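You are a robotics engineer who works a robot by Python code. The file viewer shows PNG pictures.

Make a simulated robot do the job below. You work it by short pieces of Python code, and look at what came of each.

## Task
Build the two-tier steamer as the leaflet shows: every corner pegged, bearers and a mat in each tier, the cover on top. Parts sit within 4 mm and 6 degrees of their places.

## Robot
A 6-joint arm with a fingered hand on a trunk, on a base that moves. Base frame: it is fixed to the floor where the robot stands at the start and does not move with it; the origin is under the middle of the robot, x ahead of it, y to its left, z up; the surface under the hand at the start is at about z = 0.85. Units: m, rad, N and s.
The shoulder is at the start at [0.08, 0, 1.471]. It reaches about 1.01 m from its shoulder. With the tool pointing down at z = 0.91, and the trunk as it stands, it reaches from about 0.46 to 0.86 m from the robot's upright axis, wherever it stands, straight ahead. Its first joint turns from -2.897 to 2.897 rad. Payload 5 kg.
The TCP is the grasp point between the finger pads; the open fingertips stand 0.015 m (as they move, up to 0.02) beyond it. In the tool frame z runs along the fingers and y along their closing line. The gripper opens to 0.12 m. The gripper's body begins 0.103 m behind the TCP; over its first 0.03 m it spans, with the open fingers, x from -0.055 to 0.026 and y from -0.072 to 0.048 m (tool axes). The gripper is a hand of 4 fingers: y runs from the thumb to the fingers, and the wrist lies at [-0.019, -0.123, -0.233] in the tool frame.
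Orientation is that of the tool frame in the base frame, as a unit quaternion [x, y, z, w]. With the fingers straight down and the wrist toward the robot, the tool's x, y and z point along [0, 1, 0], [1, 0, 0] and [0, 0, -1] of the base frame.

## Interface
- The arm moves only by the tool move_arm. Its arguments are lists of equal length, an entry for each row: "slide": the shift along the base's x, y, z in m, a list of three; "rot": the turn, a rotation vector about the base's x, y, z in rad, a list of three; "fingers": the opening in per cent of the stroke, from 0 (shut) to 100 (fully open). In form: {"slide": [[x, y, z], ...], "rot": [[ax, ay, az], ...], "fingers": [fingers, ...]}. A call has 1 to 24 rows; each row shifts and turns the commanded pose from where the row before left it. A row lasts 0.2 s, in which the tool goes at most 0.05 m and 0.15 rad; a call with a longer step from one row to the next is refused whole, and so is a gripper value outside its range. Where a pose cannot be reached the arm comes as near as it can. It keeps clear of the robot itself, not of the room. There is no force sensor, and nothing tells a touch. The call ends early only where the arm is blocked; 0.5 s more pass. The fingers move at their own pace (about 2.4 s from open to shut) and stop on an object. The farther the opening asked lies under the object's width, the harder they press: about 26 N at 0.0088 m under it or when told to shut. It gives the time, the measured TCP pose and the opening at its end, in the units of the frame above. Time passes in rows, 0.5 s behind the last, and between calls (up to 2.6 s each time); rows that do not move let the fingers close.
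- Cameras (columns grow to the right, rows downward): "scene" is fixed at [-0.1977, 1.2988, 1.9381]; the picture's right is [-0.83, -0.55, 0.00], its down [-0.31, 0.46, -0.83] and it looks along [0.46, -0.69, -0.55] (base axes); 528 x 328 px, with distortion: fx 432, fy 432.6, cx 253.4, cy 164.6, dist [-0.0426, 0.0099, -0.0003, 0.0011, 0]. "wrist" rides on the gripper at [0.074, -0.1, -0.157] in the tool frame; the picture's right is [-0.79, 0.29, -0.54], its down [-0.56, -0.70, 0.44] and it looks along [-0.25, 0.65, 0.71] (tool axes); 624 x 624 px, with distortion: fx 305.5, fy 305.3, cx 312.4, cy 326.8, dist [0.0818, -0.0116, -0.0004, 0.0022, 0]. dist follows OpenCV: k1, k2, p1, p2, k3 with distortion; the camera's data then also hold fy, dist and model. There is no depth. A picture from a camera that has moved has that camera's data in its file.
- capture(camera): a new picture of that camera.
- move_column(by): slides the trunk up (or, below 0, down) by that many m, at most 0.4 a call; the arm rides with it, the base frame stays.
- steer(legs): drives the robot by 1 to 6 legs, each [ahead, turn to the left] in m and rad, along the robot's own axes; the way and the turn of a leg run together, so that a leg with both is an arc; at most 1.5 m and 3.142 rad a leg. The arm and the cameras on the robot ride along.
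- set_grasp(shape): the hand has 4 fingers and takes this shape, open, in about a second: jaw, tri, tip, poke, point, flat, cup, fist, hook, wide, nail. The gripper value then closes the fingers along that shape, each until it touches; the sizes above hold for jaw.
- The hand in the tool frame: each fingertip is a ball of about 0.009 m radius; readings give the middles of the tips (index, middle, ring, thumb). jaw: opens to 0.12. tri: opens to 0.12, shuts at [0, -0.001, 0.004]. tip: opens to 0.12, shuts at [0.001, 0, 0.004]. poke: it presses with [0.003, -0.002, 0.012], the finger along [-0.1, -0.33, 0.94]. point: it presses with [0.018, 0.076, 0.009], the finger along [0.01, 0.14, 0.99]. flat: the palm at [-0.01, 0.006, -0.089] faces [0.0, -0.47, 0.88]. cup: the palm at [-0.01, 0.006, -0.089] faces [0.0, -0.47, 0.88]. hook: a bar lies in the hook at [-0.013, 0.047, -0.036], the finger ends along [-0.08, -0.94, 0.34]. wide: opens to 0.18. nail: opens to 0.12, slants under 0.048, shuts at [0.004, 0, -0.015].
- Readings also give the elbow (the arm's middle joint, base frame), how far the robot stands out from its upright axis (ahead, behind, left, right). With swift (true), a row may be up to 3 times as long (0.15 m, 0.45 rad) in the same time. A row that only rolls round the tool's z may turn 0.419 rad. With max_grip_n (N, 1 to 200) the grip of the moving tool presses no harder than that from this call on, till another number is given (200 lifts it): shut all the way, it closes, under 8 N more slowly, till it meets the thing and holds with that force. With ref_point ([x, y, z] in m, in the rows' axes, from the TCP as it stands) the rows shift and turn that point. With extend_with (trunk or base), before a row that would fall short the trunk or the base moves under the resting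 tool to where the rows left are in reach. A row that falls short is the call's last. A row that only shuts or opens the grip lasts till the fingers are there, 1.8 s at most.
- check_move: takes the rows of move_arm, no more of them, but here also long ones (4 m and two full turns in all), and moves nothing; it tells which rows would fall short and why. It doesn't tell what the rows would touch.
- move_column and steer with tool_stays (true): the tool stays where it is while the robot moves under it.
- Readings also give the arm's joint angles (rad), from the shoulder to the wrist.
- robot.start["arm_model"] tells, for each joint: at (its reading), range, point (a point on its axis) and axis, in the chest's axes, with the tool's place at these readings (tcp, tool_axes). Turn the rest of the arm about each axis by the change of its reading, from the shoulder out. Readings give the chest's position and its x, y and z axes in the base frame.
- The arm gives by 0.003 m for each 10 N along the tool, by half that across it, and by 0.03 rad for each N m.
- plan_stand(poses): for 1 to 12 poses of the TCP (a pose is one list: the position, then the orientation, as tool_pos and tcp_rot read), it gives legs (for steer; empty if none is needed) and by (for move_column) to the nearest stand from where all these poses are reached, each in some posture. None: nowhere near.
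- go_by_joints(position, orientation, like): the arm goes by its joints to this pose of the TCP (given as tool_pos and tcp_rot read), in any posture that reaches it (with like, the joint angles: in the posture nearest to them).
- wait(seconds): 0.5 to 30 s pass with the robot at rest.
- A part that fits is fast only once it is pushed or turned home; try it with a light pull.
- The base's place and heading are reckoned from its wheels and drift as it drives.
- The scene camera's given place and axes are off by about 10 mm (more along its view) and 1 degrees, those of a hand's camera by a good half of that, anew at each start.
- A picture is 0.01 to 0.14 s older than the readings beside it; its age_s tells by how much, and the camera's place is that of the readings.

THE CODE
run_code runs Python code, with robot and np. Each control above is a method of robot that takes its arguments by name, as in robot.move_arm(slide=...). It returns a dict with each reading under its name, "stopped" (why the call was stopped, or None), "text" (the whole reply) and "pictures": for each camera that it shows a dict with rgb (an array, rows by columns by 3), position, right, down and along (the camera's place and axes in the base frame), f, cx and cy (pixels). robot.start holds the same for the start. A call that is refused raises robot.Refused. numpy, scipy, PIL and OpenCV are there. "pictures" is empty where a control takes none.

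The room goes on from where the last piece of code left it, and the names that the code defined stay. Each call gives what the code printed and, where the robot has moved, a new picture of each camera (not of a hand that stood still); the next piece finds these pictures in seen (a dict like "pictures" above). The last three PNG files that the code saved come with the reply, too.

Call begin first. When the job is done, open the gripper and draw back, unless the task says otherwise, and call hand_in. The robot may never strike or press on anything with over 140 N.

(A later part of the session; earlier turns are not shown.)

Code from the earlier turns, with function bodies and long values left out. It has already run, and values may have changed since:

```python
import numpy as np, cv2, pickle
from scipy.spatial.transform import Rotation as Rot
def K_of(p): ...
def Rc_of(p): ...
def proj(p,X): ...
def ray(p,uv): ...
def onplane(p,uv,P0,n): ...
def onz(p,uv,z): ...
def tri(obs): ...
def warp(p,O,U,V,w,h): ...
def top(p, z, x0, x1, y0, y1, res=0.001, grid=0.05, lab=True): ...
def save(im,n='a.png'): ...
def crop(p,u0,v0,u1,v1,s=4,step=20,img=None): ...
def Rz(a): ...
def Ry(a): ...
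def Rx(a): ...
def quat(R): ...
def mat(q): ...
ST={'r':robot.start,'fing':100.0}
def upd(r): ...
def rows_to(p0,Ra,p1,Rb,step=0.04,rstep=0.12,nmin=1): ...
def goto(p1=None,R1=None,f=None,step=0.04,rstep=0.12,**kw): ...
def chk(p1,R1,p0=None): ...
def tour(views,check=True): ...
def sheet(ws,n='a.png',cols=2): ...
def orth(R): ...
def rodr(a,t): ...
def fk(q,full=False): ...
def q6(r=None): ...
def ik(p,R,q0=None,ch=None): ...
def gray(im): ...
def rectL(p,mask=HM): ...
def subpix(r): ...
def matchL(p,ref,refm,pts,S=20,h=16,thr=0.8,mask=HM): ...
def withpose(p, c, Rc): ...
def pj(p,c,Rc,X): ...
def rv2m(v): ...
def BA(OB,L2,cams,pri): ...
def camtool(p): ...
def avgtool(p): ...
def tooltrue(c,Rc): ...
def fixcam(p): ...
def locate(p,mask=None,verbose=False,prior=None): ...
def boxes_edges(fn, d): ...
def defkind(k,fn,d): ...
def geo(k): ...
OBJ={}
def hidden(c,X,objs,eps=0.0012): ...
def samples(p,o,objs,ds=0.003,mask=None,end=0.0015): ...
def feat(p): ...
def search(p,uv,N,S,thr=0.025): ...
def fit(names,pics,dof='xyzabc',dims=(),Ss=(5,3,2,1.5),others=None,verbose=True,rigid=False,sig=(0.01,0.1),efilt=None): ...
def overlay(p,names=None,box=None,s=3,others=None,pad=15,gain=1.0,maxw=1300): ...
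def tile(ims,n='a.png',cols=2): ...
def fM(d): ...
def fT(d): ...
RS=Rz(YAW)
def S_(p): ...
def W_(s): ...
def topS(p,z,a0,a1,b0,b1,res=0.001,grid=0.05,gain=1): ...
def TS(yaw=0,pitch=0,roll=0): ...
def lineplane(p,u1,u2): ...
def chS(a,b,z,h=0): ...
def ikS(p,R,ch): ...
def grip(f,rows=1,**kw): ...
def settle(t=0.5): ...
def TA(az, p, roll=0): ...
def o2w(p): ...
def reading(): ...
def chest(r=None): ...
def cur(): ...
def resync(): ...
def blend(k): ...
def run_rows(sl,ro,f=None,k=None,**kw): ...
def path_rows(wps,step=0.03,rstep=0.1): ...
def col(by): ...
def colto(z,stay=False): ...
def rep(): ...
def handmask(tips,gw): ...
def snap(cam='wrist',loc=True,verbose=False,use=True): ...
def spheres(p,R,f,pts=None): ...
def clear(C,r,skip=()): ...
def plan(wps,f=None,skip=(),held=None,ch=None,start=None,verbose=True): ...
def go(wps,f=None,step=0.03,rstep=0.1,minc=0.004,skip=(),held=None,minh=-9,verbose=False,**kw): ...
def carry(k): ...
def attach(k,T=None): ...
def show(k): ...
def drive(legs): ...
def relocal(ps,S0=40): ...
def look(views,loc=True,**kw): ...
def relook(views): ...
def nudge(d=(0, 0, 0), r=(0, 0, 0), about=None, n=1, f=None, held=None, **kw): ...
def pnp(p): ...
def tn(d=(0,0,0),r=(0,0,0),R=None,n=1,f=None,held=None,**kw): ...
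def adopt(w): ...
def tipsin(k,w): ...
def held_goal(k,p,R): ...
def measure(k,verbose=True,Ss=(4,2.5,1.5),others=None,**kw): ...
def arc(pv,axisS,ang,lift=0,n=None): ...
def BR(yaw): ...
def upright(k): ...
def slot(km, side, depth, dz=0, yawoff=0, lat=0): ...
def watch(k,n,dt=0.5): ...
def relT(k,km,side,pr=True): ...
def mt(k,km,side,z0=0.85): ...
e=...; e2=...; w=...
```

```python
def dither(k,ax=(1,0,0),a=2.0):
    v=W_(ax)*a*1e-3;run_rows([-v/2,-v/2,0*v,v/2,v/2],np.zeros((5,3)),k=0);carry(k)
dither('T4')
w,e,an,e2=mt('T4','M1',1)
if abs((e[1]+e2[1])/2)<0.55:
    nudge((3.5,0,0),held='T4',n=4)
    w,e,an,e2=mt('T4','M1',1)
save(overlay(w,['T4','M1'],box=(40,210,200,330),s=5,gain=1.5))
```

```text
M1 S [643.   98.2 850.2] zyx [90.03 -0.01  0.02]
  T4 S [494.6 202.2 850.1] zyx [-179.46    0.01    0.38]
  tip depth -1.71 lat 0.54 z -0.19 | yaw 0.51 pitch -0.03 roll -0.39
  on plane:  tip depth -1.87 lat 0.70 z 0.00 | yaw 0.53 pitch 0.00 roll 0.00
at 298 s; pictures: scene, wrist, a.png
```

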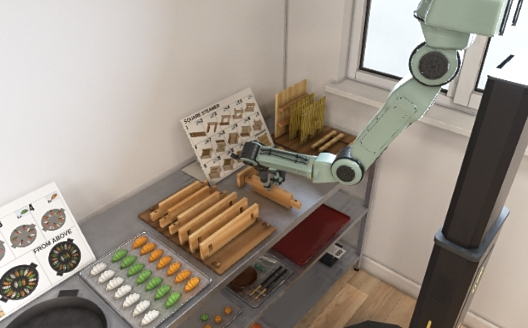

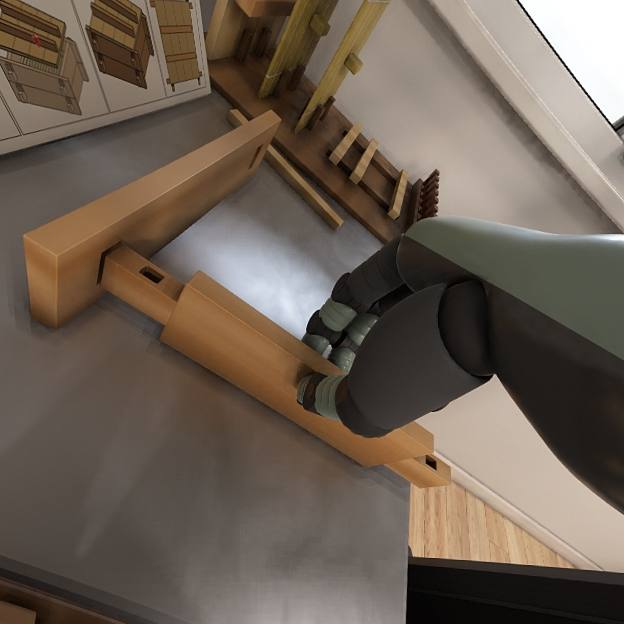

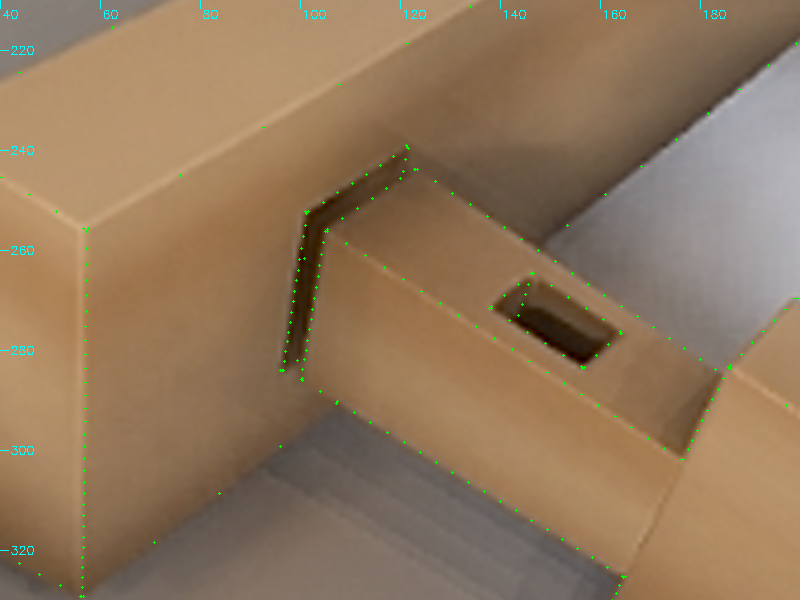

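```python
def servo_tenon(k,km,side,z0=0.85,depth=-1.8,tol=0.35,n=10,zw=0.5):
    for it in range(n):
        w,e,an,e2=mt(k,km,side,z0);lat=(1-zw)*e[1]+zw*e2[1]
        if abs(lat)<tol and abs(e[0]-depth)<1.0: return True,w
        dyaw=0;dl=-lat
        if an[0]*lat>0 and abs(an[0])>0.3: dyaw=-np.sign(lat)*min(abs(an[0]),max(0.3,abs(lat)/2.44));dl=-(lat+dyaw*2.44) if abs(lat)>1.5 else 0
        nudge((np.clip(depth-e[0],-3,4) if abs(e[0]-depth)>0.6 else 0,dl*0.9,0),(0,0,dyaw),about=OBJ[k]['p'],held=k,n=2)
    return False,w
ok,w=servo_tenon('T4','M1',1)
if ok:
    nudge((3.5,0,0),held='T4',n=4)
    w,e,an,e2=mt('T4','M1',1)
save(overlay(w,['T4','M1'],box=(40,210,200,330),s=5,gain=1.5))
```

```text
M1 S [643.   98.2 850.2] zyx [90.02  0.    0.02]
  T4 S [494.6 202.2 850.1] zyx [-179.47   -0.      0.36]
  tip depth -1.63 lat 0.54 z -0.17 | yaw 0.51 pitch -0.02 roll -0.36
  on plane:  tip depth -1.77 lat 0.68 z 0.00 | yaw 0.53 pitch 0.00 roll 0.00
  M1 S [643.   98.3 850.3] zyx [90.03 -0.01  0.02]
  T4 S [494.7 202.2 850.1] zyx [-179.47   -0.      0.37]
  tip depth -1.57 lat 0.50 z -0.26 | yaw 0.50 pitch -0.01 roll -0.38
  on plane:  tip depth -1.76 lat 0.70 z 0.00 | yaw 0.52 pitch 0.00 roll 0.00
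  M1 S [643.   98.2 850.2] zyx [90.02  0.01 -0.05]
  T4 S [494.7 202.2 849.9] zyx [-179.47    0.07    0.37]
  tip depth -1.59 lat 0.54 z -0.13 | yaw 0.50 pitch -0.02 roll -0.36
  on plane:  tip depth -1.69 lat 0.64 z 0.00 | yaw 0.49 pitch 0.00 roll 0.00
  M1 S [643.   98.3 850.3] zyx [90.04 -0.03 -0.04]
  T4 S [494.9 202.7 849.8] zyx [179.5    0.07  -0.19]
  tip depth -1.37 lat -1.89 z -0.41 | yaw -0.54 pitch -0.03 roll 0.16
  on plane:  tip depth -1.59 lat -1.60 z 0.00 | yaw -0.54 pitch 0.00 roll 0.00
  M1 S [643.   98.1 850.3] zyx [90.02  0.    0.05]
  T4 S [494.9 202.7 850. ] zyx [179.43  -0.04  -0.21]
  tip depth -1.39 lat -1.98 z -0.35 | yaw -0.59 pitch -0.01 roll 0.22
  on plane:  tip depth -1.62 lat -1.71 z 0.00 | yaw -0.55 pitch 0.00 roll 0.00
  M1 S [643.   98.2 850.3] zyx [90.05 -0.02  0.  ]
  T4 S [495.6 203.1 850.1] zyx [179.58   0.02  -0.05]
  tip depth -0.67 lat -1.14 z -0.22 | yaw -0.47 pitch -0.02 roll 0.03
  on plane:  tip depth -0.87 lat -0.96 z 0.00 | yaw -0.46 pitch 0.00 roll 0.00
  M1 S [643.   98.3 850.3] zyx [90.03  0.    0.01]
  T4 S [494.4 203.7 850. ] zyx [179.88  -0.01  -0.24]
  tip depth -1.81 lat -0.06 z -0.36 | yaw -0.16 pitch -0.01 roll 0.24
  on plane:  tip depth -2.04 lat 0.21 z 0.00 | yaw -0.14 pitch 0.00 roll 0.00
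  M1 S [642.9  98.3 850.3] zyx [90.05 -0.02 -0.06]
  T4 S [497.3 203.5 849.7] zyx [179.94   0.04  -0.25]
  tip depth 1.13 lat -0.09 z -0.52 | yaw -0.11 pitch 0.01 roll 0.23
  on plane:  tip depth 0.90 lat 0.29 z 0.00 | yaw -0.10 pitch 0.00 roll 0.00
at 307 s; pictures: scene, wrist, a.png
```

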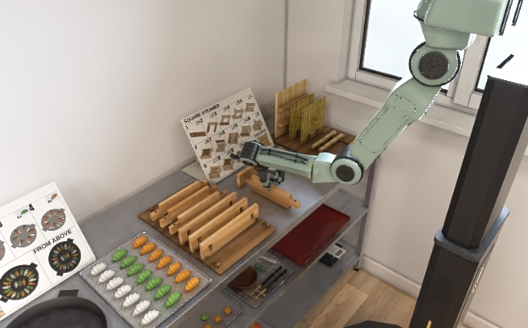

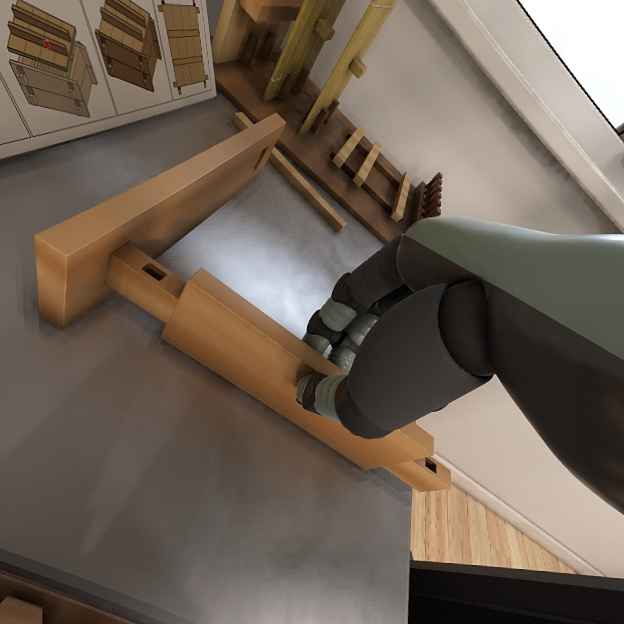

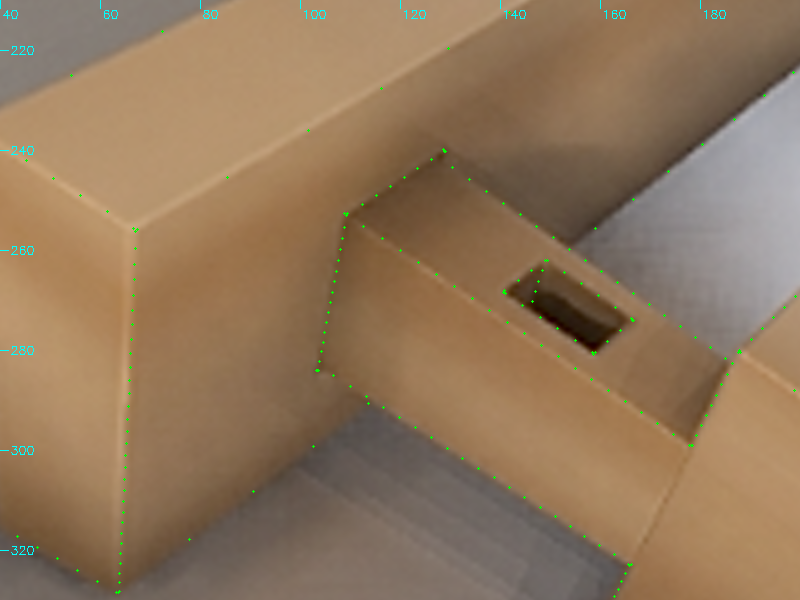

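```python
def push_in(k,km,side,z0=0.85,goal=41.8,steps=(3,4,6,8,8,8,6,4,2),lim=0.8):
    m0=OBJ[km]['p']+OBJ[km]['R']@[0,0,0.06];e,an=relT(k,km,side,pr=False);s=1 if S_(OBJ[km]['R'][:,0])[1]>0 else -1
    mp=lambda:S_(OBJ[km]['p']+OBJ[km]['R']@[s*side*0.105,0,0.06])*1e3
    m0=mp()
    for st in steps:
        d=min(st,goal-e[0])
        if d<0.4:break
        nudge((d,-0.6*e[1] if abs(e[1])>0.45 else 0,0),held=k,n=max(2,int(d/1.5)))
        w=measure(k,verbose=False);fit(km,[w],Ss=(5,3,1.5),verbose=False);e,an=relT(k,km,side);dm=mp()-m0;print('    M moved',dm.round(2))
        if abs(dm[0])>lim: print('M gives');break
    show(k);show(km);return w
w=push_in('T4','M1',1)
save(overlay(w,['T4','M1'],box=(40,150,300,380),s=4,gain=1.5))
```

```text
tip depth 4.20 lat -0.40 z -0.73 | yaw -0.14 pitch 0.07 roll 0.18
    M moved [-0.27  0.29  0.45]
  tip depth 8.87 lat -0.28 z -0.61 | yaw -0.17 pitch 0.03 roll 0.21
    M moved [-0.07  0.18  0.33]
  tip depth 14.20 lat -0.29 z -0.55 | yaw -0.19 pitch 0.03 roll 0.17
    M moved [0.06 0.01 0.21]
  tip depth 22.33 lat -0.71 z -1.15 | yaw -0.36 pitch 0.13 roll 0.23
    M moved [0.07 0.04 0.27]
  tip depth 30.67 lat -0.46 z -0.46 | yaw -0.36 pitch -0.08 roll 0.10
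    M moved [0.07 0.08 0.42]
  tip depth 38.80 lat -0.03 z -0.64 | yaw -0.54 pitch -0.05 roll 0.00
    M moved [0.05 0.08 0.64]
  tip depth 40.63 lat 0.62 z 0.06 | yaw -0.22 pitch -0.12 roll 0.12
    M moved [ 0.09 -0.06  0.18]
  tip depth 42.15 lat 0.06 z -1.03 | yaw -0.07 pitch 0.02 roll 0.03
    M moved [0.59 0.35 0.95]
  T4 S [538.8 204.3 850.2] zyx [179.82  -0.    -0.17]
  M1 S [643.2  98.8 851. ] zyx [89.89 -0.15 -0.02]
at 318 s; pictures: scene, wrist, a.png
```

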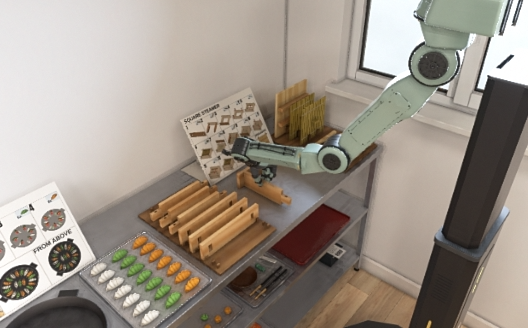

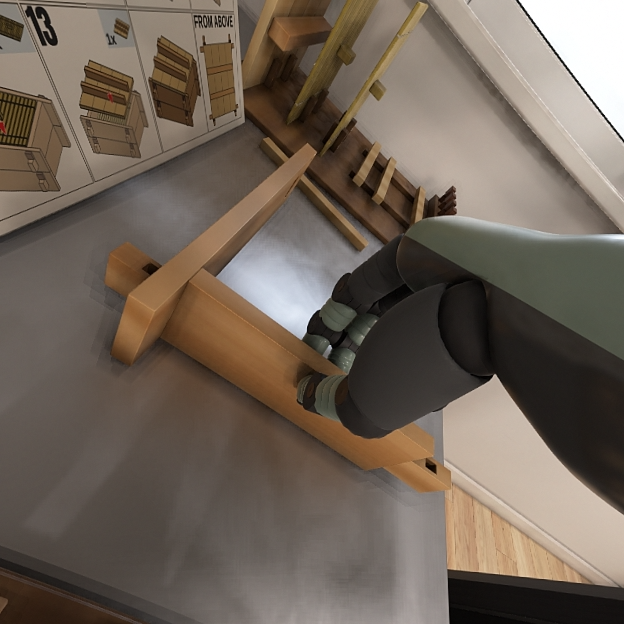

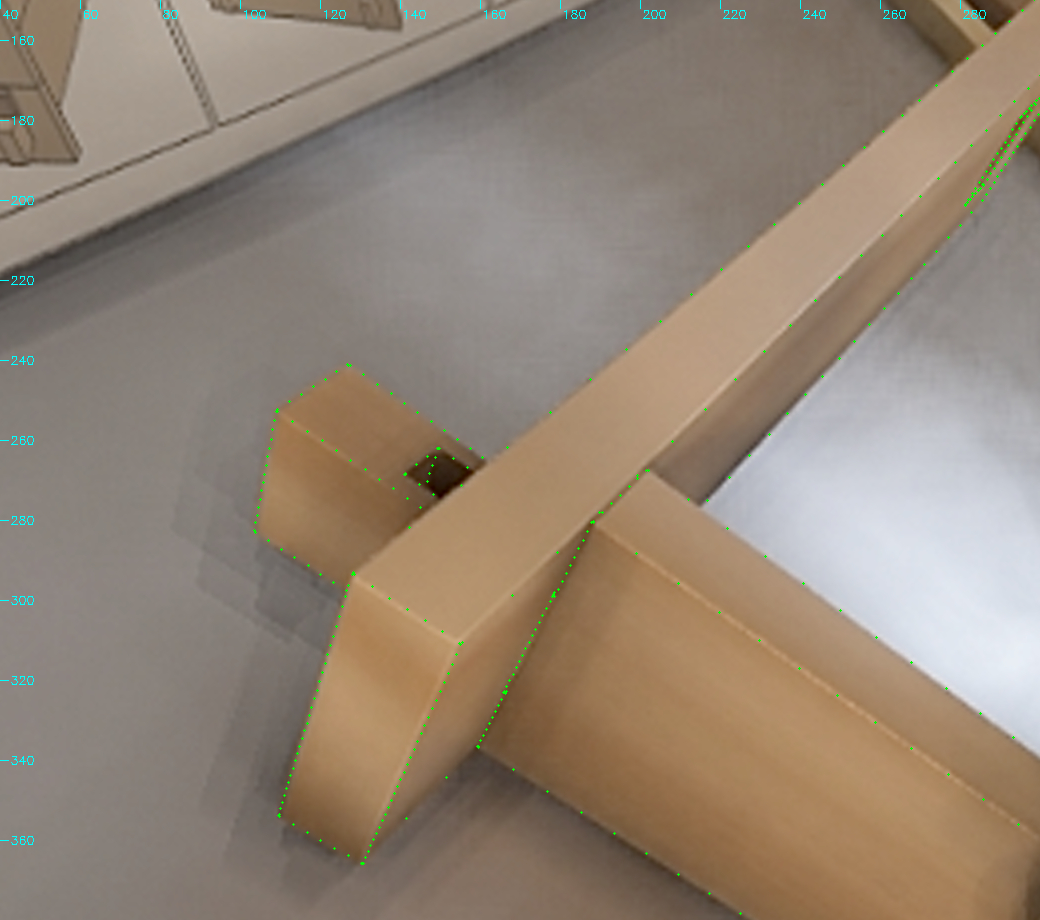

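```python
def release(f=30,up=45):
    f0=max(ST['fing'],9);run_rows(np.zeros((4,3)),np.zeros((4,3)),list(np.linspace(f0+3,f,4)),k=0);grip(f);nudge((0,0,up),n=4)
release()
ws=look([([0.53,0.20,1.02],TS(-50)),([0.52,0.12,1.04],TS(-10))])
for k in('M1','T4'):upright(k);OBJ[k]['p'][2]=0.85
fit(['M1','T4'],ws,dof='xyc',Ss=(3,2,1.2));relT('T4','M1',1)
def board_grasp(k,yaw,depth=0.012,xoff=0):
    o=OBJ[k];R=TS(yaw);x=o['R'][:,0]*np.sign(o['R'][:,0]@R[:,0]);x[2]=0;x/=np.linalg.norm(x);R=np.c_[x,np.cross([0,0,-1],x),[0,0,-1]]
    return o['p']+o['R']@[xoff,0,0.0688-depth+0.005],R
gp,Rg=board_grasp('T1',0)
plan([(gp+[0,0,0.06],Rg),(gp,Rg)],skip=['T1'])
tile([overlay(w,['T4','M1'],s=2) for w in ws])
```

```text
fit n 646 med 0.124 inl 0.96 sd [0.14 0.12 0.09]
  M1 S [643.7  98.4 850. ] zyx [89.9  0.   0. ]
  T4 S [538.7 204.  850. ] zyx [179.8   0.    0. ]
  tip depth 41.49 lat 0.25 z 0.00 | yaw -0.09 pitch 0.00 roll 0.00
  plan [615. 478. 982.] marg 0.65 dq 0.07 clear 43 ('M4', 9)
  plan [615. 478. 922.] marg 0.90 dq 0.08 clear 1 ('M4', 10)
at 326 s; pictures: scene, wrist, a.png
```

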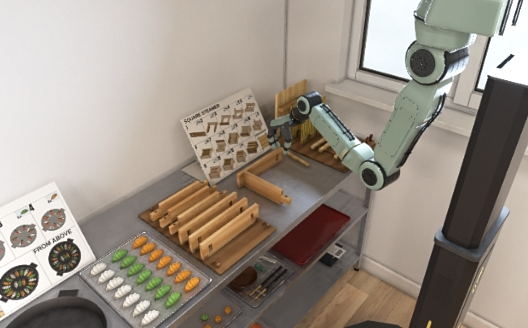

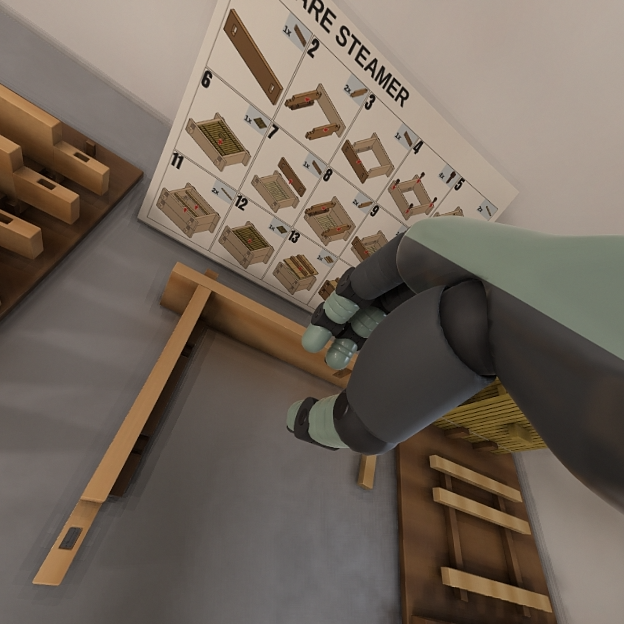

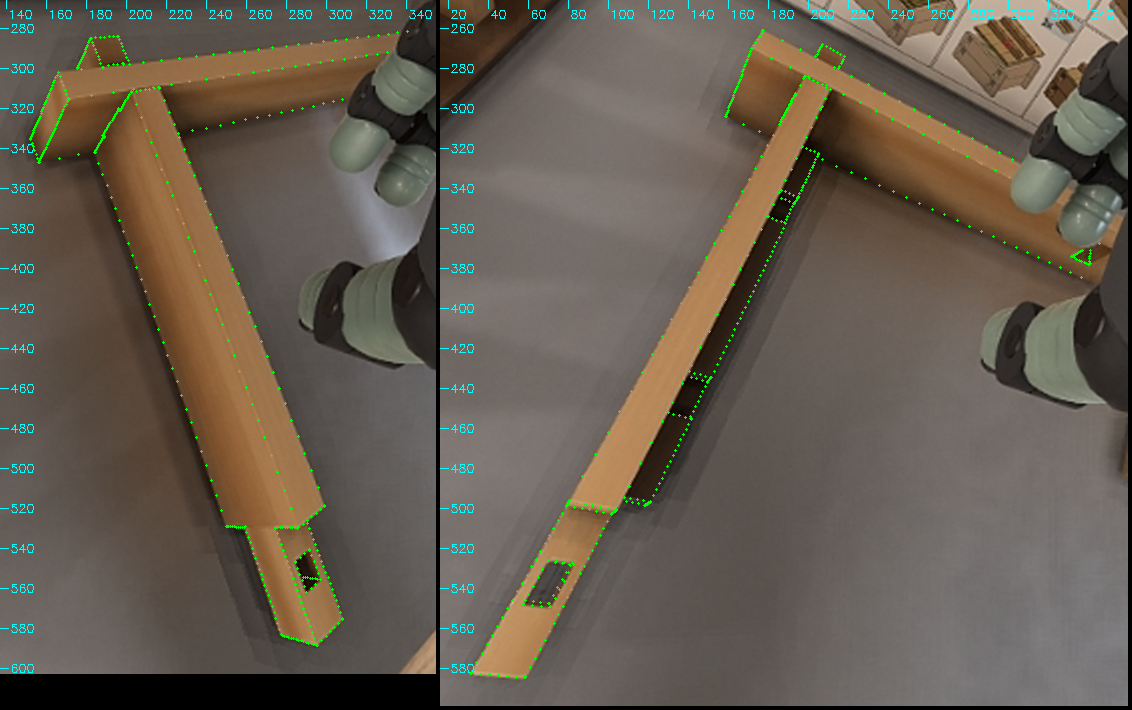

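```python
def pick_board(k,yaw=0,depth=0.010,f=21,fg=4,lift=0.09,xoff=0):
    gp,Rg=board_grasp(k,yaw,depth,xoff)
    p,R=cur()
    go([(np.r_[p[:2],max(p[2],gp[2]+0.08)],None),(gp+[0,0,0.08],Rg)],f=f);go([(gp+[0,0,0.03],Rg)]);settle();w=snap();adopt(w)
    z=OBJ[k]['p'][2];fit(k,[w],dof='xyc',Ss=(3,2,1.5));gp,Rg=board_grasp(k,yaw,depth,xoff)
    go([(gp,Rg)],skip=[k],step=0.01,minc=0.0,k=0)
    grip(fg,max_grip_n=200);grip(fg,3);settle();w=snap();fit(k,[w],dof='xyc',Ss=(3,2,1.5));attach(k,(w['T'],w['TR']));adopt(w);tipsin(k,w)
    nudge((0,0,25),n=6,held=k);w=measure(k)
    nudge((0,0,lift*1e3-25),n=4,held=k);w=measure(k);return w
w=pick_board('T1');rep()
save(overlay(w,['T1'],s=3))
```

```text
fit n 369 med 0.092 inl 0.97 sd [0.06 0.09 0.03]
  T1 S [615.  478.4 860. ] zyx [90.01  0.    0.  ]
fit n 304 med 0.103 inl 0.96 sd [0.08 0.09 0.04]
  T1 S [613.7 477.9 860. ] zyx [90.1  0.   0. ]
tips in T1 [array([ 10.2, -13.5,  58.3]), array([-10., -14.,  58.]), array([-33. ,   4.8, 141. ]), array([ 0.2, 13.2, 59.7])]
fit n 372 med 0.087 inl 0.98 sd [0.14 0.08 0.22 0.11 0.2  0.07]
  T1 S [613.4 477.  886.4] zyx [90.53  0.78  1.46]
  nL 11 in-hand change [-0.5 -0.7  0.3] [ 1.08 -0.53 -0.48]
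fit n 377 med 0.131 inl 0.94 sd [0.12 0.07 0.21 0.11 0.19 0.07]
  T1 S [613.7 476.6 950.2] zyx [90.46  0.84  1.49]
  nL 35 in-hand change [-0.  -0.1  0.1] [ 0.2  -0.06  0.01]
t 339.1 S [ 615.3  478.1 1013.4] rv [-0.1   0.12 -0.02] w 0.0091 q [-0.475  0.522  1.236 -0.297 -1.183  0.494] cz 1.5551 stop None
at 339 s; pictures: scene, wrist, a.png
```

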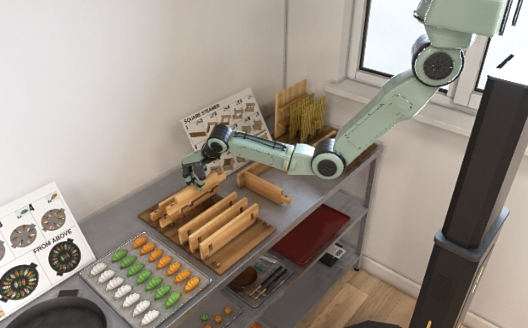

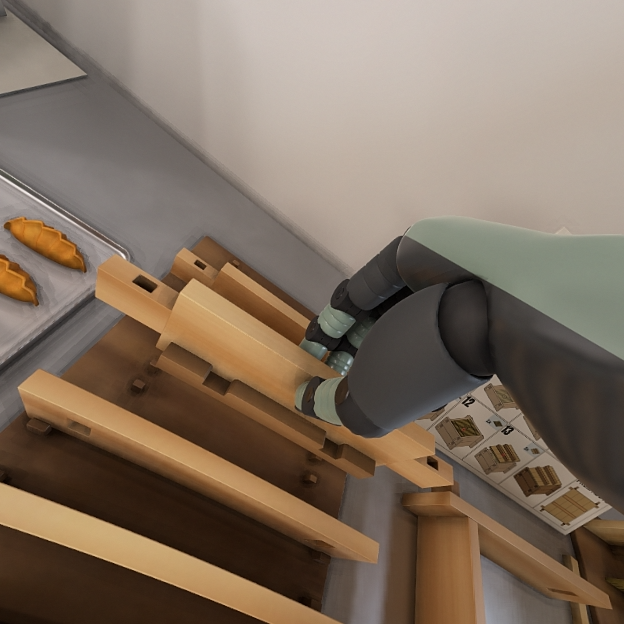

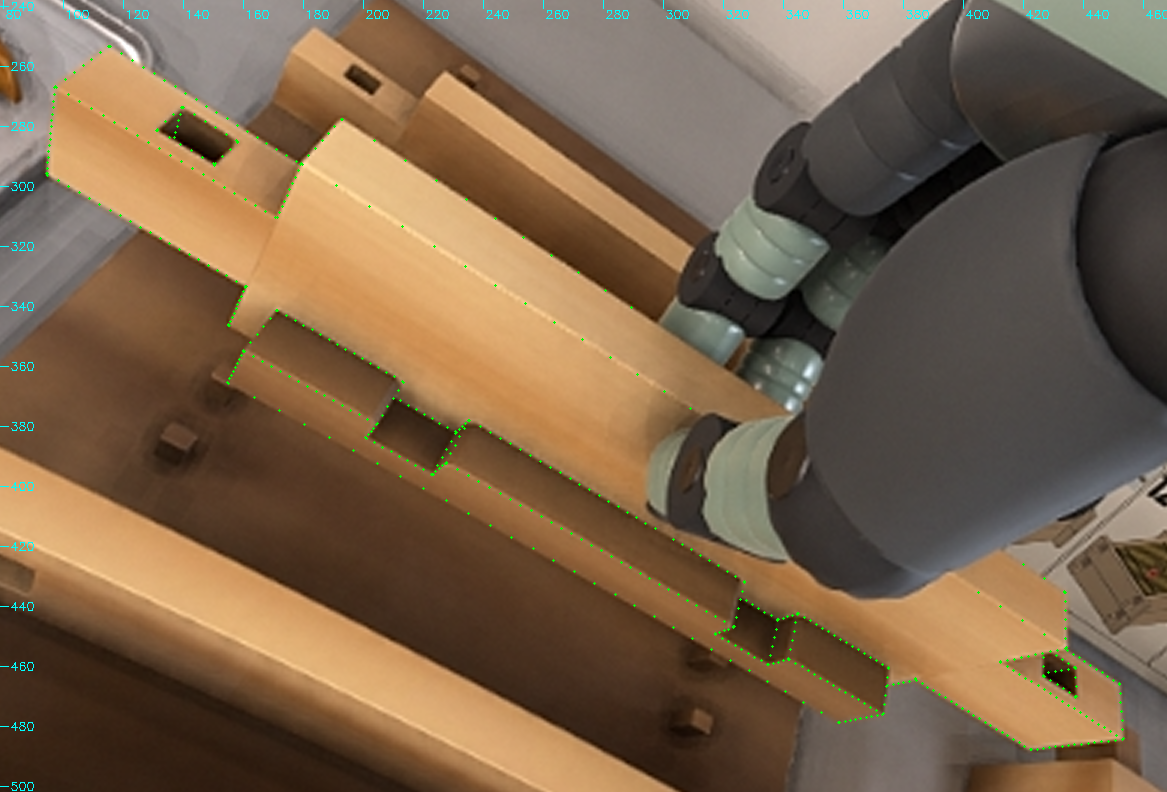

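```python
def approach_tenon(k,km,side,z0=0.85):
    for dz,dep in ((0.005,-0.008),(0.002,-0.006),(0.0,-0.005)):
        p,R=slot(km,side,dep,dz=dz);p[2]=z0+dz
        go([held_goal(k,p,R)],held=k,step=0.006,k=0);w,e,an,e2=mt(k,km,side,z0)
    return w
p,R=slot('M1',-1,-0.02,dz=0.015)
go([held_goal('T1',W_([0.52,0.15,0.945]),BR(45)),held_goal('T1',W_([0.476,-0.007,0.93]),BR(0)),held_goal('T1',p,R)],held='T1',verbose=True,step=0.02,rstep=0.08,minh=0.004)
w=measure('T1');w=approach_tenon('T1','M1',-1)
save(overlay(w,['T1','M1'],box=(0,150,300,380),s=4,gain=1.5))
```

```text
plan [ 520.  150. 1008.] marg 0.57 dq 0.05 clear 68 ('M4', 9) held 17 M4
  plan [476.  -7. 993.] marg 0.34 dq 0.05 clear 90 ('T4', 9) held 25 T4
  plan [477.  -6. 928.] marg 0.37 dq 0.05 clear 65 ('table', 9) held 16 table
fit n 359 med 0.137 inl 0.98 sd [0.07 0.12 0.22 0.2  0.1  0.06]
  T1 S [479.3  -4.8 863.3] zyx [ 1.94 -2.1  -0.52]
  nL 0 in-hand change [2.2 0.4 0.5] [-0.5   2.07 -1.96]
  M1 S [643.1  99.3 851.2] zyx [89.94 -0.12 -0.05]
  T1 S [486.7  -6.5 856.5] zyx [-1.06  1.2   0.66]
  tip depth -8.89 lat -3.72 z 2.58 | yaw -1.00 pitch 1.24 roll 0.53
  on plane:  tip depth -9.65 lat -2.52 z 0.00 | yaw -0.73 pitch 0.00 roll 0.00
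  M1 S [643.2  98.5 850.8] zyx [89.89 -0.12 -0.08]
  T1 S [491.5  -6.9 851.3] zyx [ 0.87 -0.4  -0.26]
  tip depth -5.04 lat 1.95 z 1.74 | yaw 0.99 pitch -0.32 roll -0.39
  on plane:  tip depth -4.93 lat 0.98 z 0.00 | yaw 0.81 pitch 0.00 roll 0.00
  M1 S [643.1  98.8 850.1] zyx [89.91 -0.   -0.01]
  T1 S [490.5  -6.6 849.5] zyx [ 0.06  0.22 -0.17]
  tip depth -5.56 lat -0.19 z -1.14 | yaw 0.15 pitch 0.23 roll -0.18
  on plane:  tip depth -5.85 lat 0.52 z 0.00 | yaw 0.32 pitch 0.00 roll 0.00
at 350 s; pictures: scene, wrist, a.png
```

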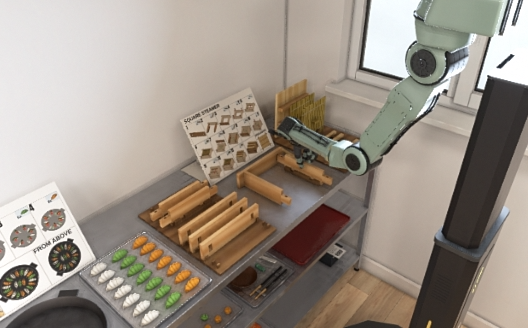

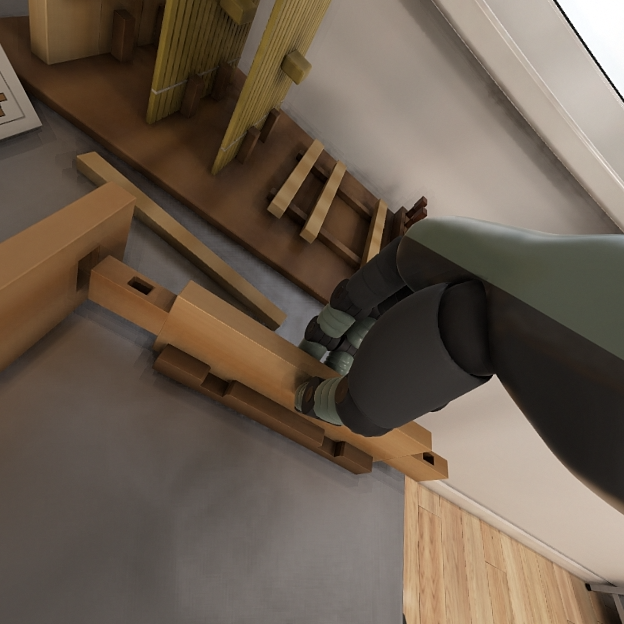

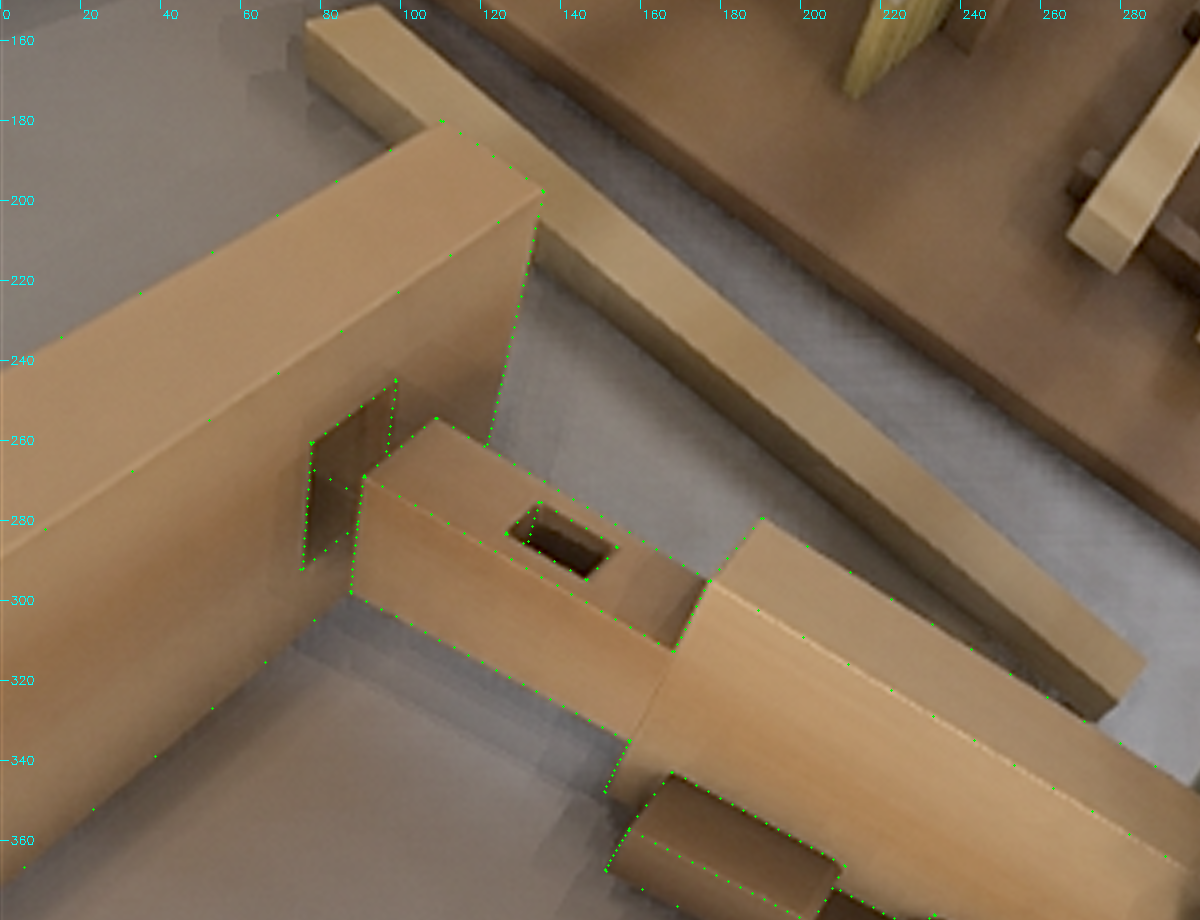

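```python
ok,w=servo_tenon('T1','M1',-1,zw=0.75)
if ok: w=push_in('T1','M1',-1,steps=(3.5,3,4,6,8,8,8,6,4,2))
save(overlay(w,['T1','M1'],box=(0,150,300,380),s=4,gain=1.5))
```

```text
M1 S [643.2  98.8 850.4] zyx [89.92 -0.03 -0.08]
  T1 S [490.8  -6.6 849.5] zyx [ 0.07  0.13 -0.23]
  tip depth -5.48 lat -0.13 z -1.08 | yaw 0.15 pitch 0.22 roll -0.26
  on plane:  tip depth -5.76 lat 0.57 z 0.00 | yaw 0.31 pitch 0.00 roll 0.00
  M1 S [643.   99.1 850.9] zyx [89.94 -0.08 -0.14]
  T1 S [494.5  -6.5 850.1] zyx [ 0.15 -0.05 -0.41]
  tip depth -1.62 lat 0.06 z -0.52 | yaw 0.21 pitch 0.08 roll -0.49
  on plane:  tip depth -1.87 lat 0.51 z 0.00 | yaw 0.29 pitch 0.00 roll 0.00
  M1 S [643.1  99.1 850.9] zyx [89.93 -0.08 -0.13]
  T1 S [494.4  -6.5 850. ] zyx [ 0.15 -0.04 -0.37]
  tip depth -1.74 lat 0.05 z -0.60 | yaw 0.21 pitch 0.10 roll -0.44
  on plane:  tip depth -2.01 lat 0.56 z 0.00 | yaw 0.31 pitch 0.00 roll 0.00
  M1 S [643.2  99.  851.4] zyx [89.95 -0.15 -0.1 ]
  T1 S [493.9  -7.  850.2] zyx [0.08 0.07 0.03]
  tip depth -2.34 lat -0.71 z -1.11 | yaw 0.13 pitch 0.17 roll -0.12
  on plane:  tip depth -2.80 lat 0.16 z 0.00 | yaw 0.32 pitch 0.00 roll 0.00
  tip depth 1.09 lat -0.50 z -0.35 | yaw 0.20 pitch 0.08 roll -0.32
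    M moved [ 0.48  0.24 -0.38]
  tip depth 5.03 lat -1.57 z -1.58 | yaw -0.37 pitch 0.37 roll -0.06
    M moved [-0.18  0.77  0.02]
  tip depth 8.97 lat -0.59 z -1.28 | yaw -0.62 pitch 0.23 roll 0.25
    M moved [ 0.37 -0.24 -0.55]
  tip depth 13.53 lat -0.65 z -1.42 | yaw -0.68 pitch 0.26 roll 0.31
    M moved [ 0.34  0.26 -0.52]
  tip depth 22.17 lat -1.08 z -1.18 | yaw -0.74 pitch 0.18 roll -0.01
    M moved [-0.34  0.67  0.5 ]
  tip depth 30.63 lat -1.19 z -1.45 | yaw -1.21 pitch 0.59 roll 0.28
    M moved [0.49 0.91 0.44]
  tip depth 37.85 lat -1.70 z -1.56 | yaw -1.16 pitch 0.17 roll 0.49
    M moved [0.15 1.47 1.14]
  tip depth 41.51 lat -1.71 z -1.24 | yaw -1.35 pitch 0.05 roll 0.58
    M moved [0.49 1.8  0.28]
  T1 S [538.5  -2.6 849.9] zyx [-1.52 -0.14  0.11]
  M1 S [643.9 100.2 850.5] zyx [89.83  0.47 -0.18]
at 367 s; pictures: scene, wrist, a.png
```

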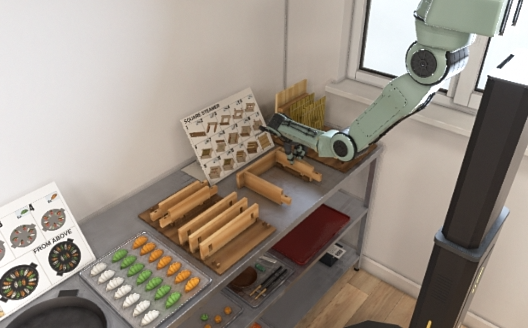

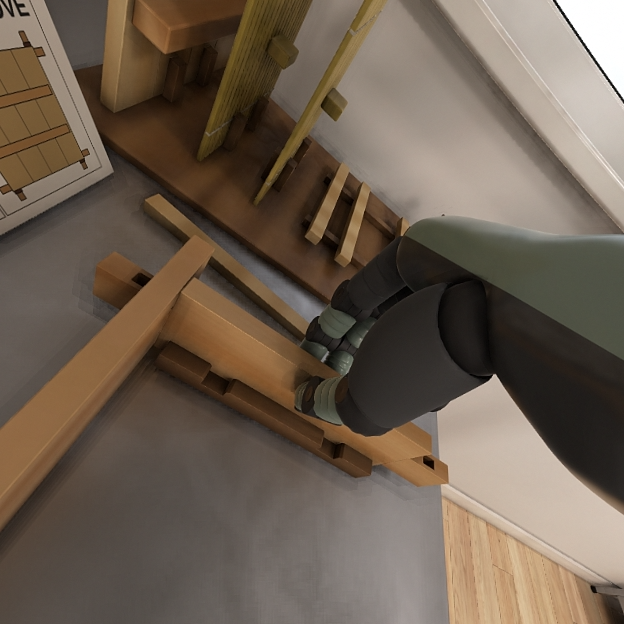

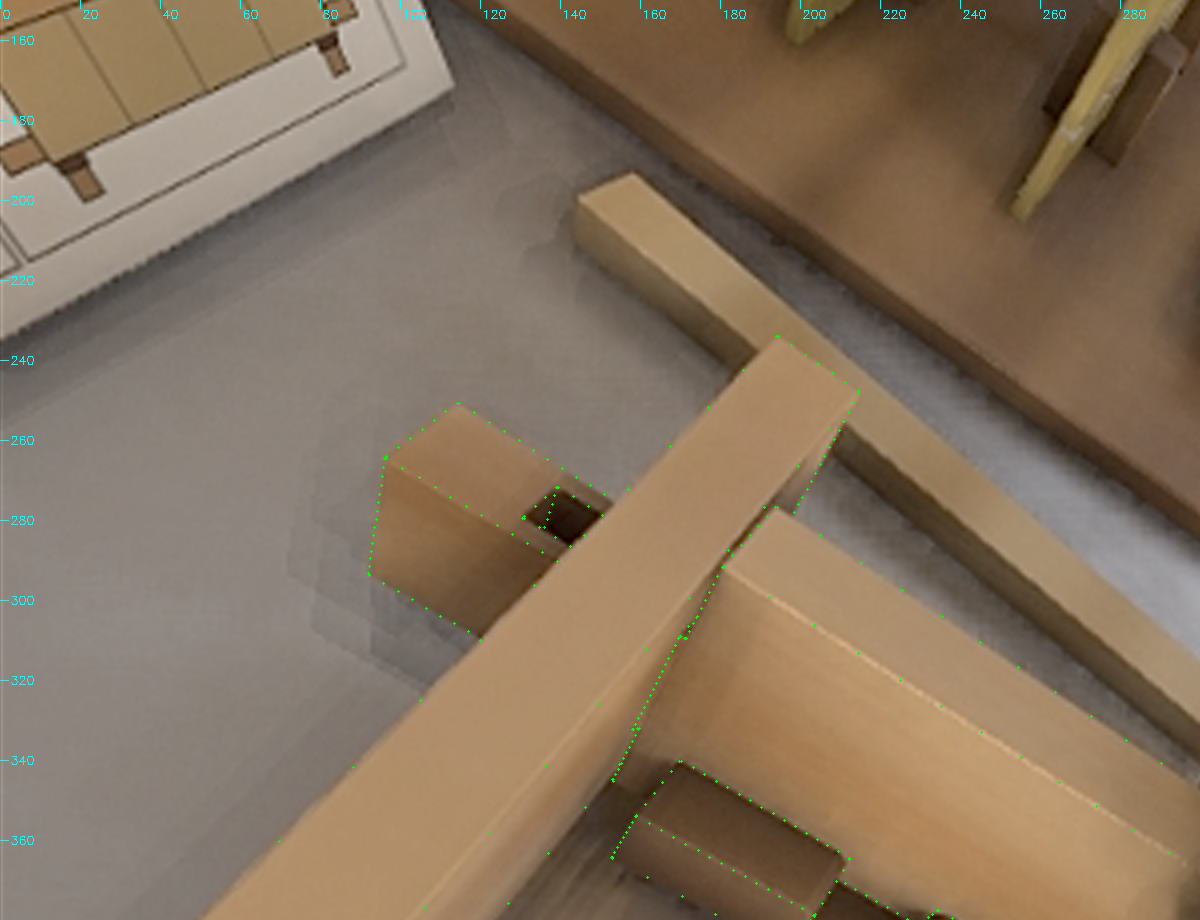

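```python
nudge((0.5,-3.2,0),(0,0,1.0),about=OBJ['T1']['p'],held='T1',n=3);w,e,an,e2=mt('T1','M1',-1)
release()
def planar(names,ws,z0=0.85,Ss=(3,2,1.2),**kw):
    for k in names:upright(k);OBJ[k]['p'][2]=z0
    return fit(names,ws,dof='xyc',Ss=Ss,**kw)
VF=[([0.50,-0.04,1.02],TS(-40)),([0.46,-0.02,1.04],TS(0)),([0.43,0.10,1.02],TS(-20)),([0.45,0.12,1.02],TS(20))]
ws=look(VF)
planar(['M1','T4','T1'],ws)
def ends(kl,kr):
    a=S_(OBJ[kl]['p']+OBJ[kl]['R']@[0.1397,0,0.035])*1e3;b=S_(OBJ[kr]['p']+OBJ[kr]['R']@[-0.1397,0,0.035])*1e3;print('free tips',a.round(2),b.round(2),'spacing %.2f'%np.linalg.norm((a-b)[:2]));return a,b
relT('T4','M1',1);relT('T1','M1',-1);ends('T4','T1')
tile([overlay(w,['T4','M1','T1'],s=1.5) for w in ws])
```

```text
M1 S [643.8 100.2 851.4] zyx [89.99 -0.15 -0.14]
  T1 S [538.8  -4.3 850.4] zyx [-0.23 -0.16  0.36]
  tip depth 41.67 lat -0.17 z -0.38 | yaw -0.22 pitch -0.03 roll 0.21
  on plane:  tip depth 41.75 lat 0.35 z 0.00 | yaw -0.32 pitch 0.00 roll 0.00
fit n 2175 med 0.136 inl 0.95 sd [0.1  0.1  0.08]
  M1 S [644.2  99.2 850. ] zyx [89.92  0.    0.  ]
  T4 S [538.6 204.  850. ] zyx [179.88   0.     0.  ]
  T1 S [538.5  -5.  850. ] zyx [-0.3  0.   0. ]
  tip depth 40.92 lat -0.48 z 0.00 | yaw -0.04 pitch 0.00 roll 0.00
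  tip depth 41.20 lat 0.11 z 0.00 | yaw -0.22 pitch 0.00 roll 0.00
free tips [398.86 204.31 885.  ] [398.85  -4.24 885.  ] spacing 208.55
at 386 s; pictures: scene, wrist, a.png
```

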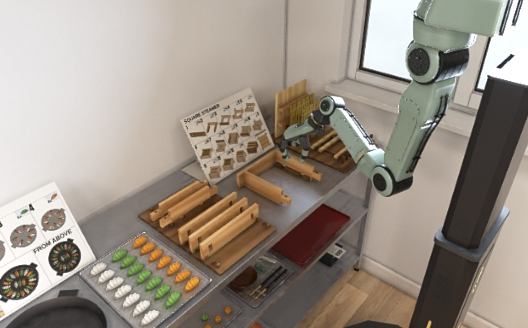

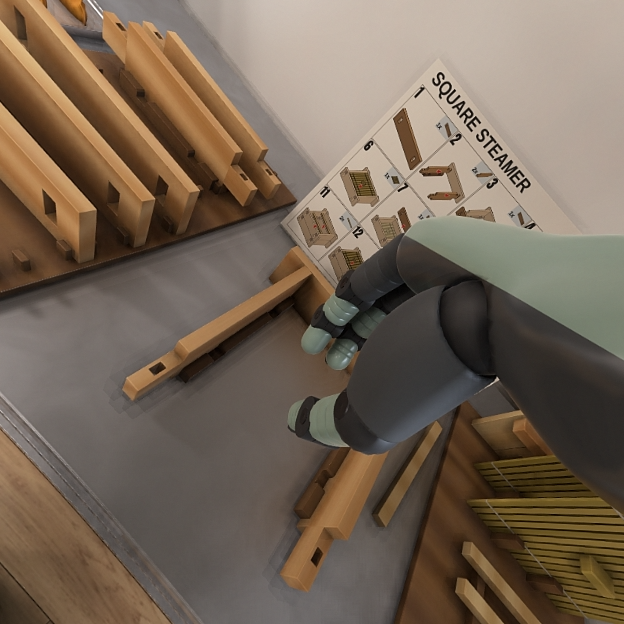

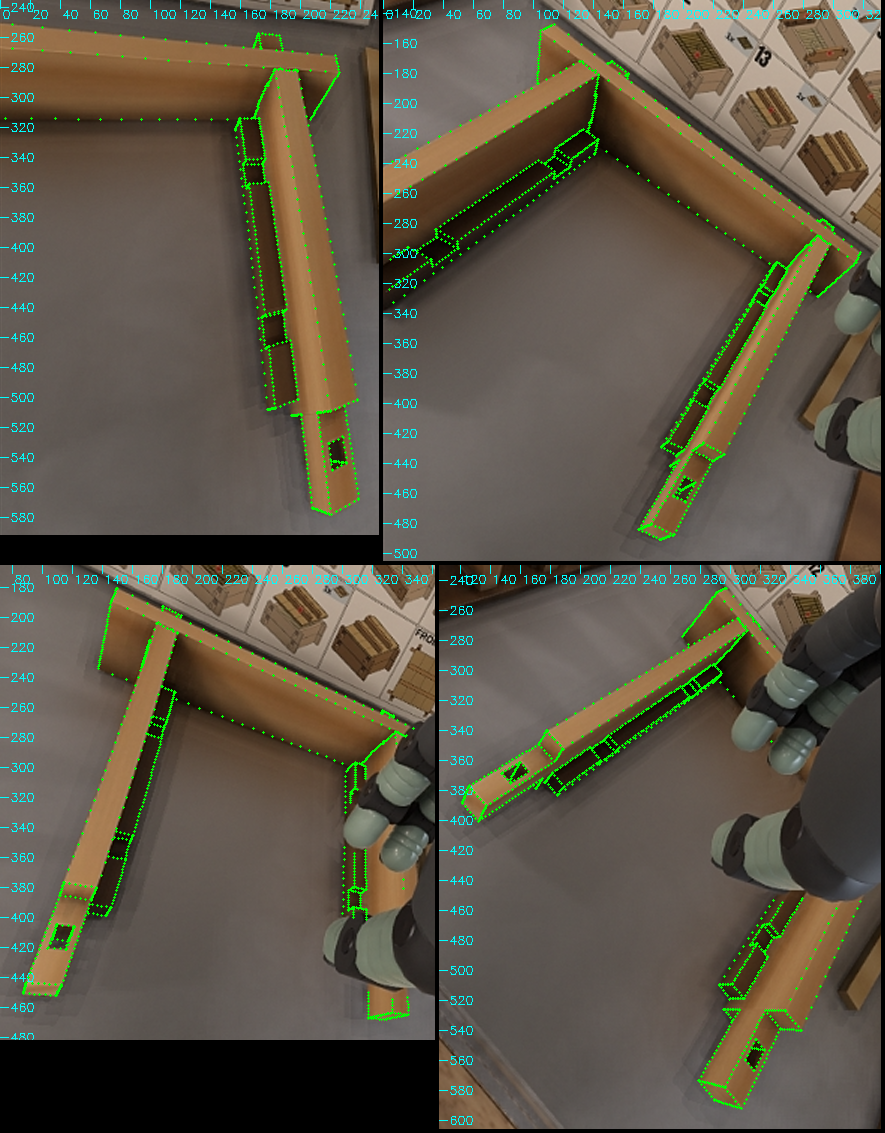

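```python
w=pick_board('M2')
def tip_of(k,side): return OBJ[k]['p']+OBJ[k]['R']@[side*0.1397,0,0.0345]
def frontpose(kl,kr,depth,lead=0.0,ref=1,dz=0,z0=0.85,lat=0):
    # pose of the front mortise board; depth of the ref tenon past its inner face; lead = how much earlier the left one enters
    a,b=tip_of(kl,1),tip_of(kr,-1);ex=a-b;ex[2]=0;ex/=np.linalg.norm(ex);ex=Rz(-np.degrees(lead/0.21))@ex;ea=np.cross(ex,[0,0,1])
    t=a if ref>0 else b;p=t-ex*(ref*0.105-lat)+ea*(depth-0.007);p[2]=z0+dz
    return p,np.c_[ex,-ea,[0,0,1]]
def relF(km,kl,kr,pr=True):
    m=OBJ[km];Rm=np.c_[-m['R'][:,1],m['R'][:,0],m['R'][:,2]];out=[]
    for k,s in((kl,1),(kr,-1)):
        e=((m['p']+Rm@[0.007,s*0.105,0.0347])-tip_of(k,s))@Rm*1e3;out.append(e)
    an=Rot.from_matrix(RS.T@Rm).as_euler('ZYX',degrees=True)
    if pr:print('  L depth %.2f lat %.2f z %.2f | R depth %.2f lat %.2f z %.2f | yaw %.2f pitch %.2f roll %.2f'%(*out[0],*out[1],*an))
    return np.array(out),an
p,R=frontpose('T4','T1',-0.012,lead=0.004,dz=0.012)
go([held_goal('M2',W_([0.40,0.30,0.945]),BR(90)),held_goal('M2',W_([0.372,0.10,0.94]),BR(90)),held_goal('M2',p,R)],held='M2',verbose=True,step=0.02,minh=0.004)
w=measure('M2');relF('M2','T4','T1')
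save(overlay(w,['M2','T4','T1','M1'],s=3))
```

```text
fit n 195 med 0.259 inl 0.82 sd [0.09 0.13 0.05]
  M2 S [452.7 477.1 860.8] zyx [90.24  0.    0.  ]
fit n 194 med 0.285 inl 0.87 sd [0.1  0.12 0.06]
  M2 S [451.5 478.2 860.8] zyx [90.2  0.   0. ]
tips in M2 [array([ 12.4, -14.5,  58.4]), array([-12.7, -14. ,  59.5]), array([-32.7,   3.8, 141. ]), array([ 1. , 14.1, 60.5])]
fit n 200 med 0.1 inl 0.98 sd [0.13 0.09 0.24 0.13 0.16 0.08]
  M2 S [452.1 479.5 885.9] zyx [91.61 -0.76  0.32]
  nL 8 in-hand change [ 1.2 -0.   0.8] [ 0.26  0.8  -1.49]
fit n 199 med 0.097 inl 0.95 sd [0.13 0.1  0.24 0.14 0.15 0.08]
  M2 S [451.1 478.9 951.5] zyx [91.44 -0.79  0.39]
  nL 5 in-hand change [ 0.1 -0.   0. ] [0.06 0.01 0.24]
  plan [ 401.  300. 1009.] marg 0.46 dq 0.05 clear 82 ('M3', 6) held 33 T4
  plan [ 373.  100. 1004.] marg 0.41 dq 0.06 clear 84 ('T4', 6) held 44 T4
  plan [379.  99. 926.] marg 0.49 dq 0.06 clear 57 ('T1', 6) held 12 T4
fit n 201 med 0.09 inl 0.98 sd [0.13 0.09 0.24 0.14 0.16 0.08]
  M2 S [377.6  99.9 862. ] zyx [87.31  0.42  0.62]
  nL 139 in-hand change [-0.5 -0.1  0.1] [ 0.22 -0.41  1.24]
  L depth -9.06 lat -0.08 z 11.26 | R depth -18.84 lat -1.76 z 12.67 | yaw -2.69 pitch 0.62 roll -0.42
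at 404 s; pictures: scene, wrist, a.png
```

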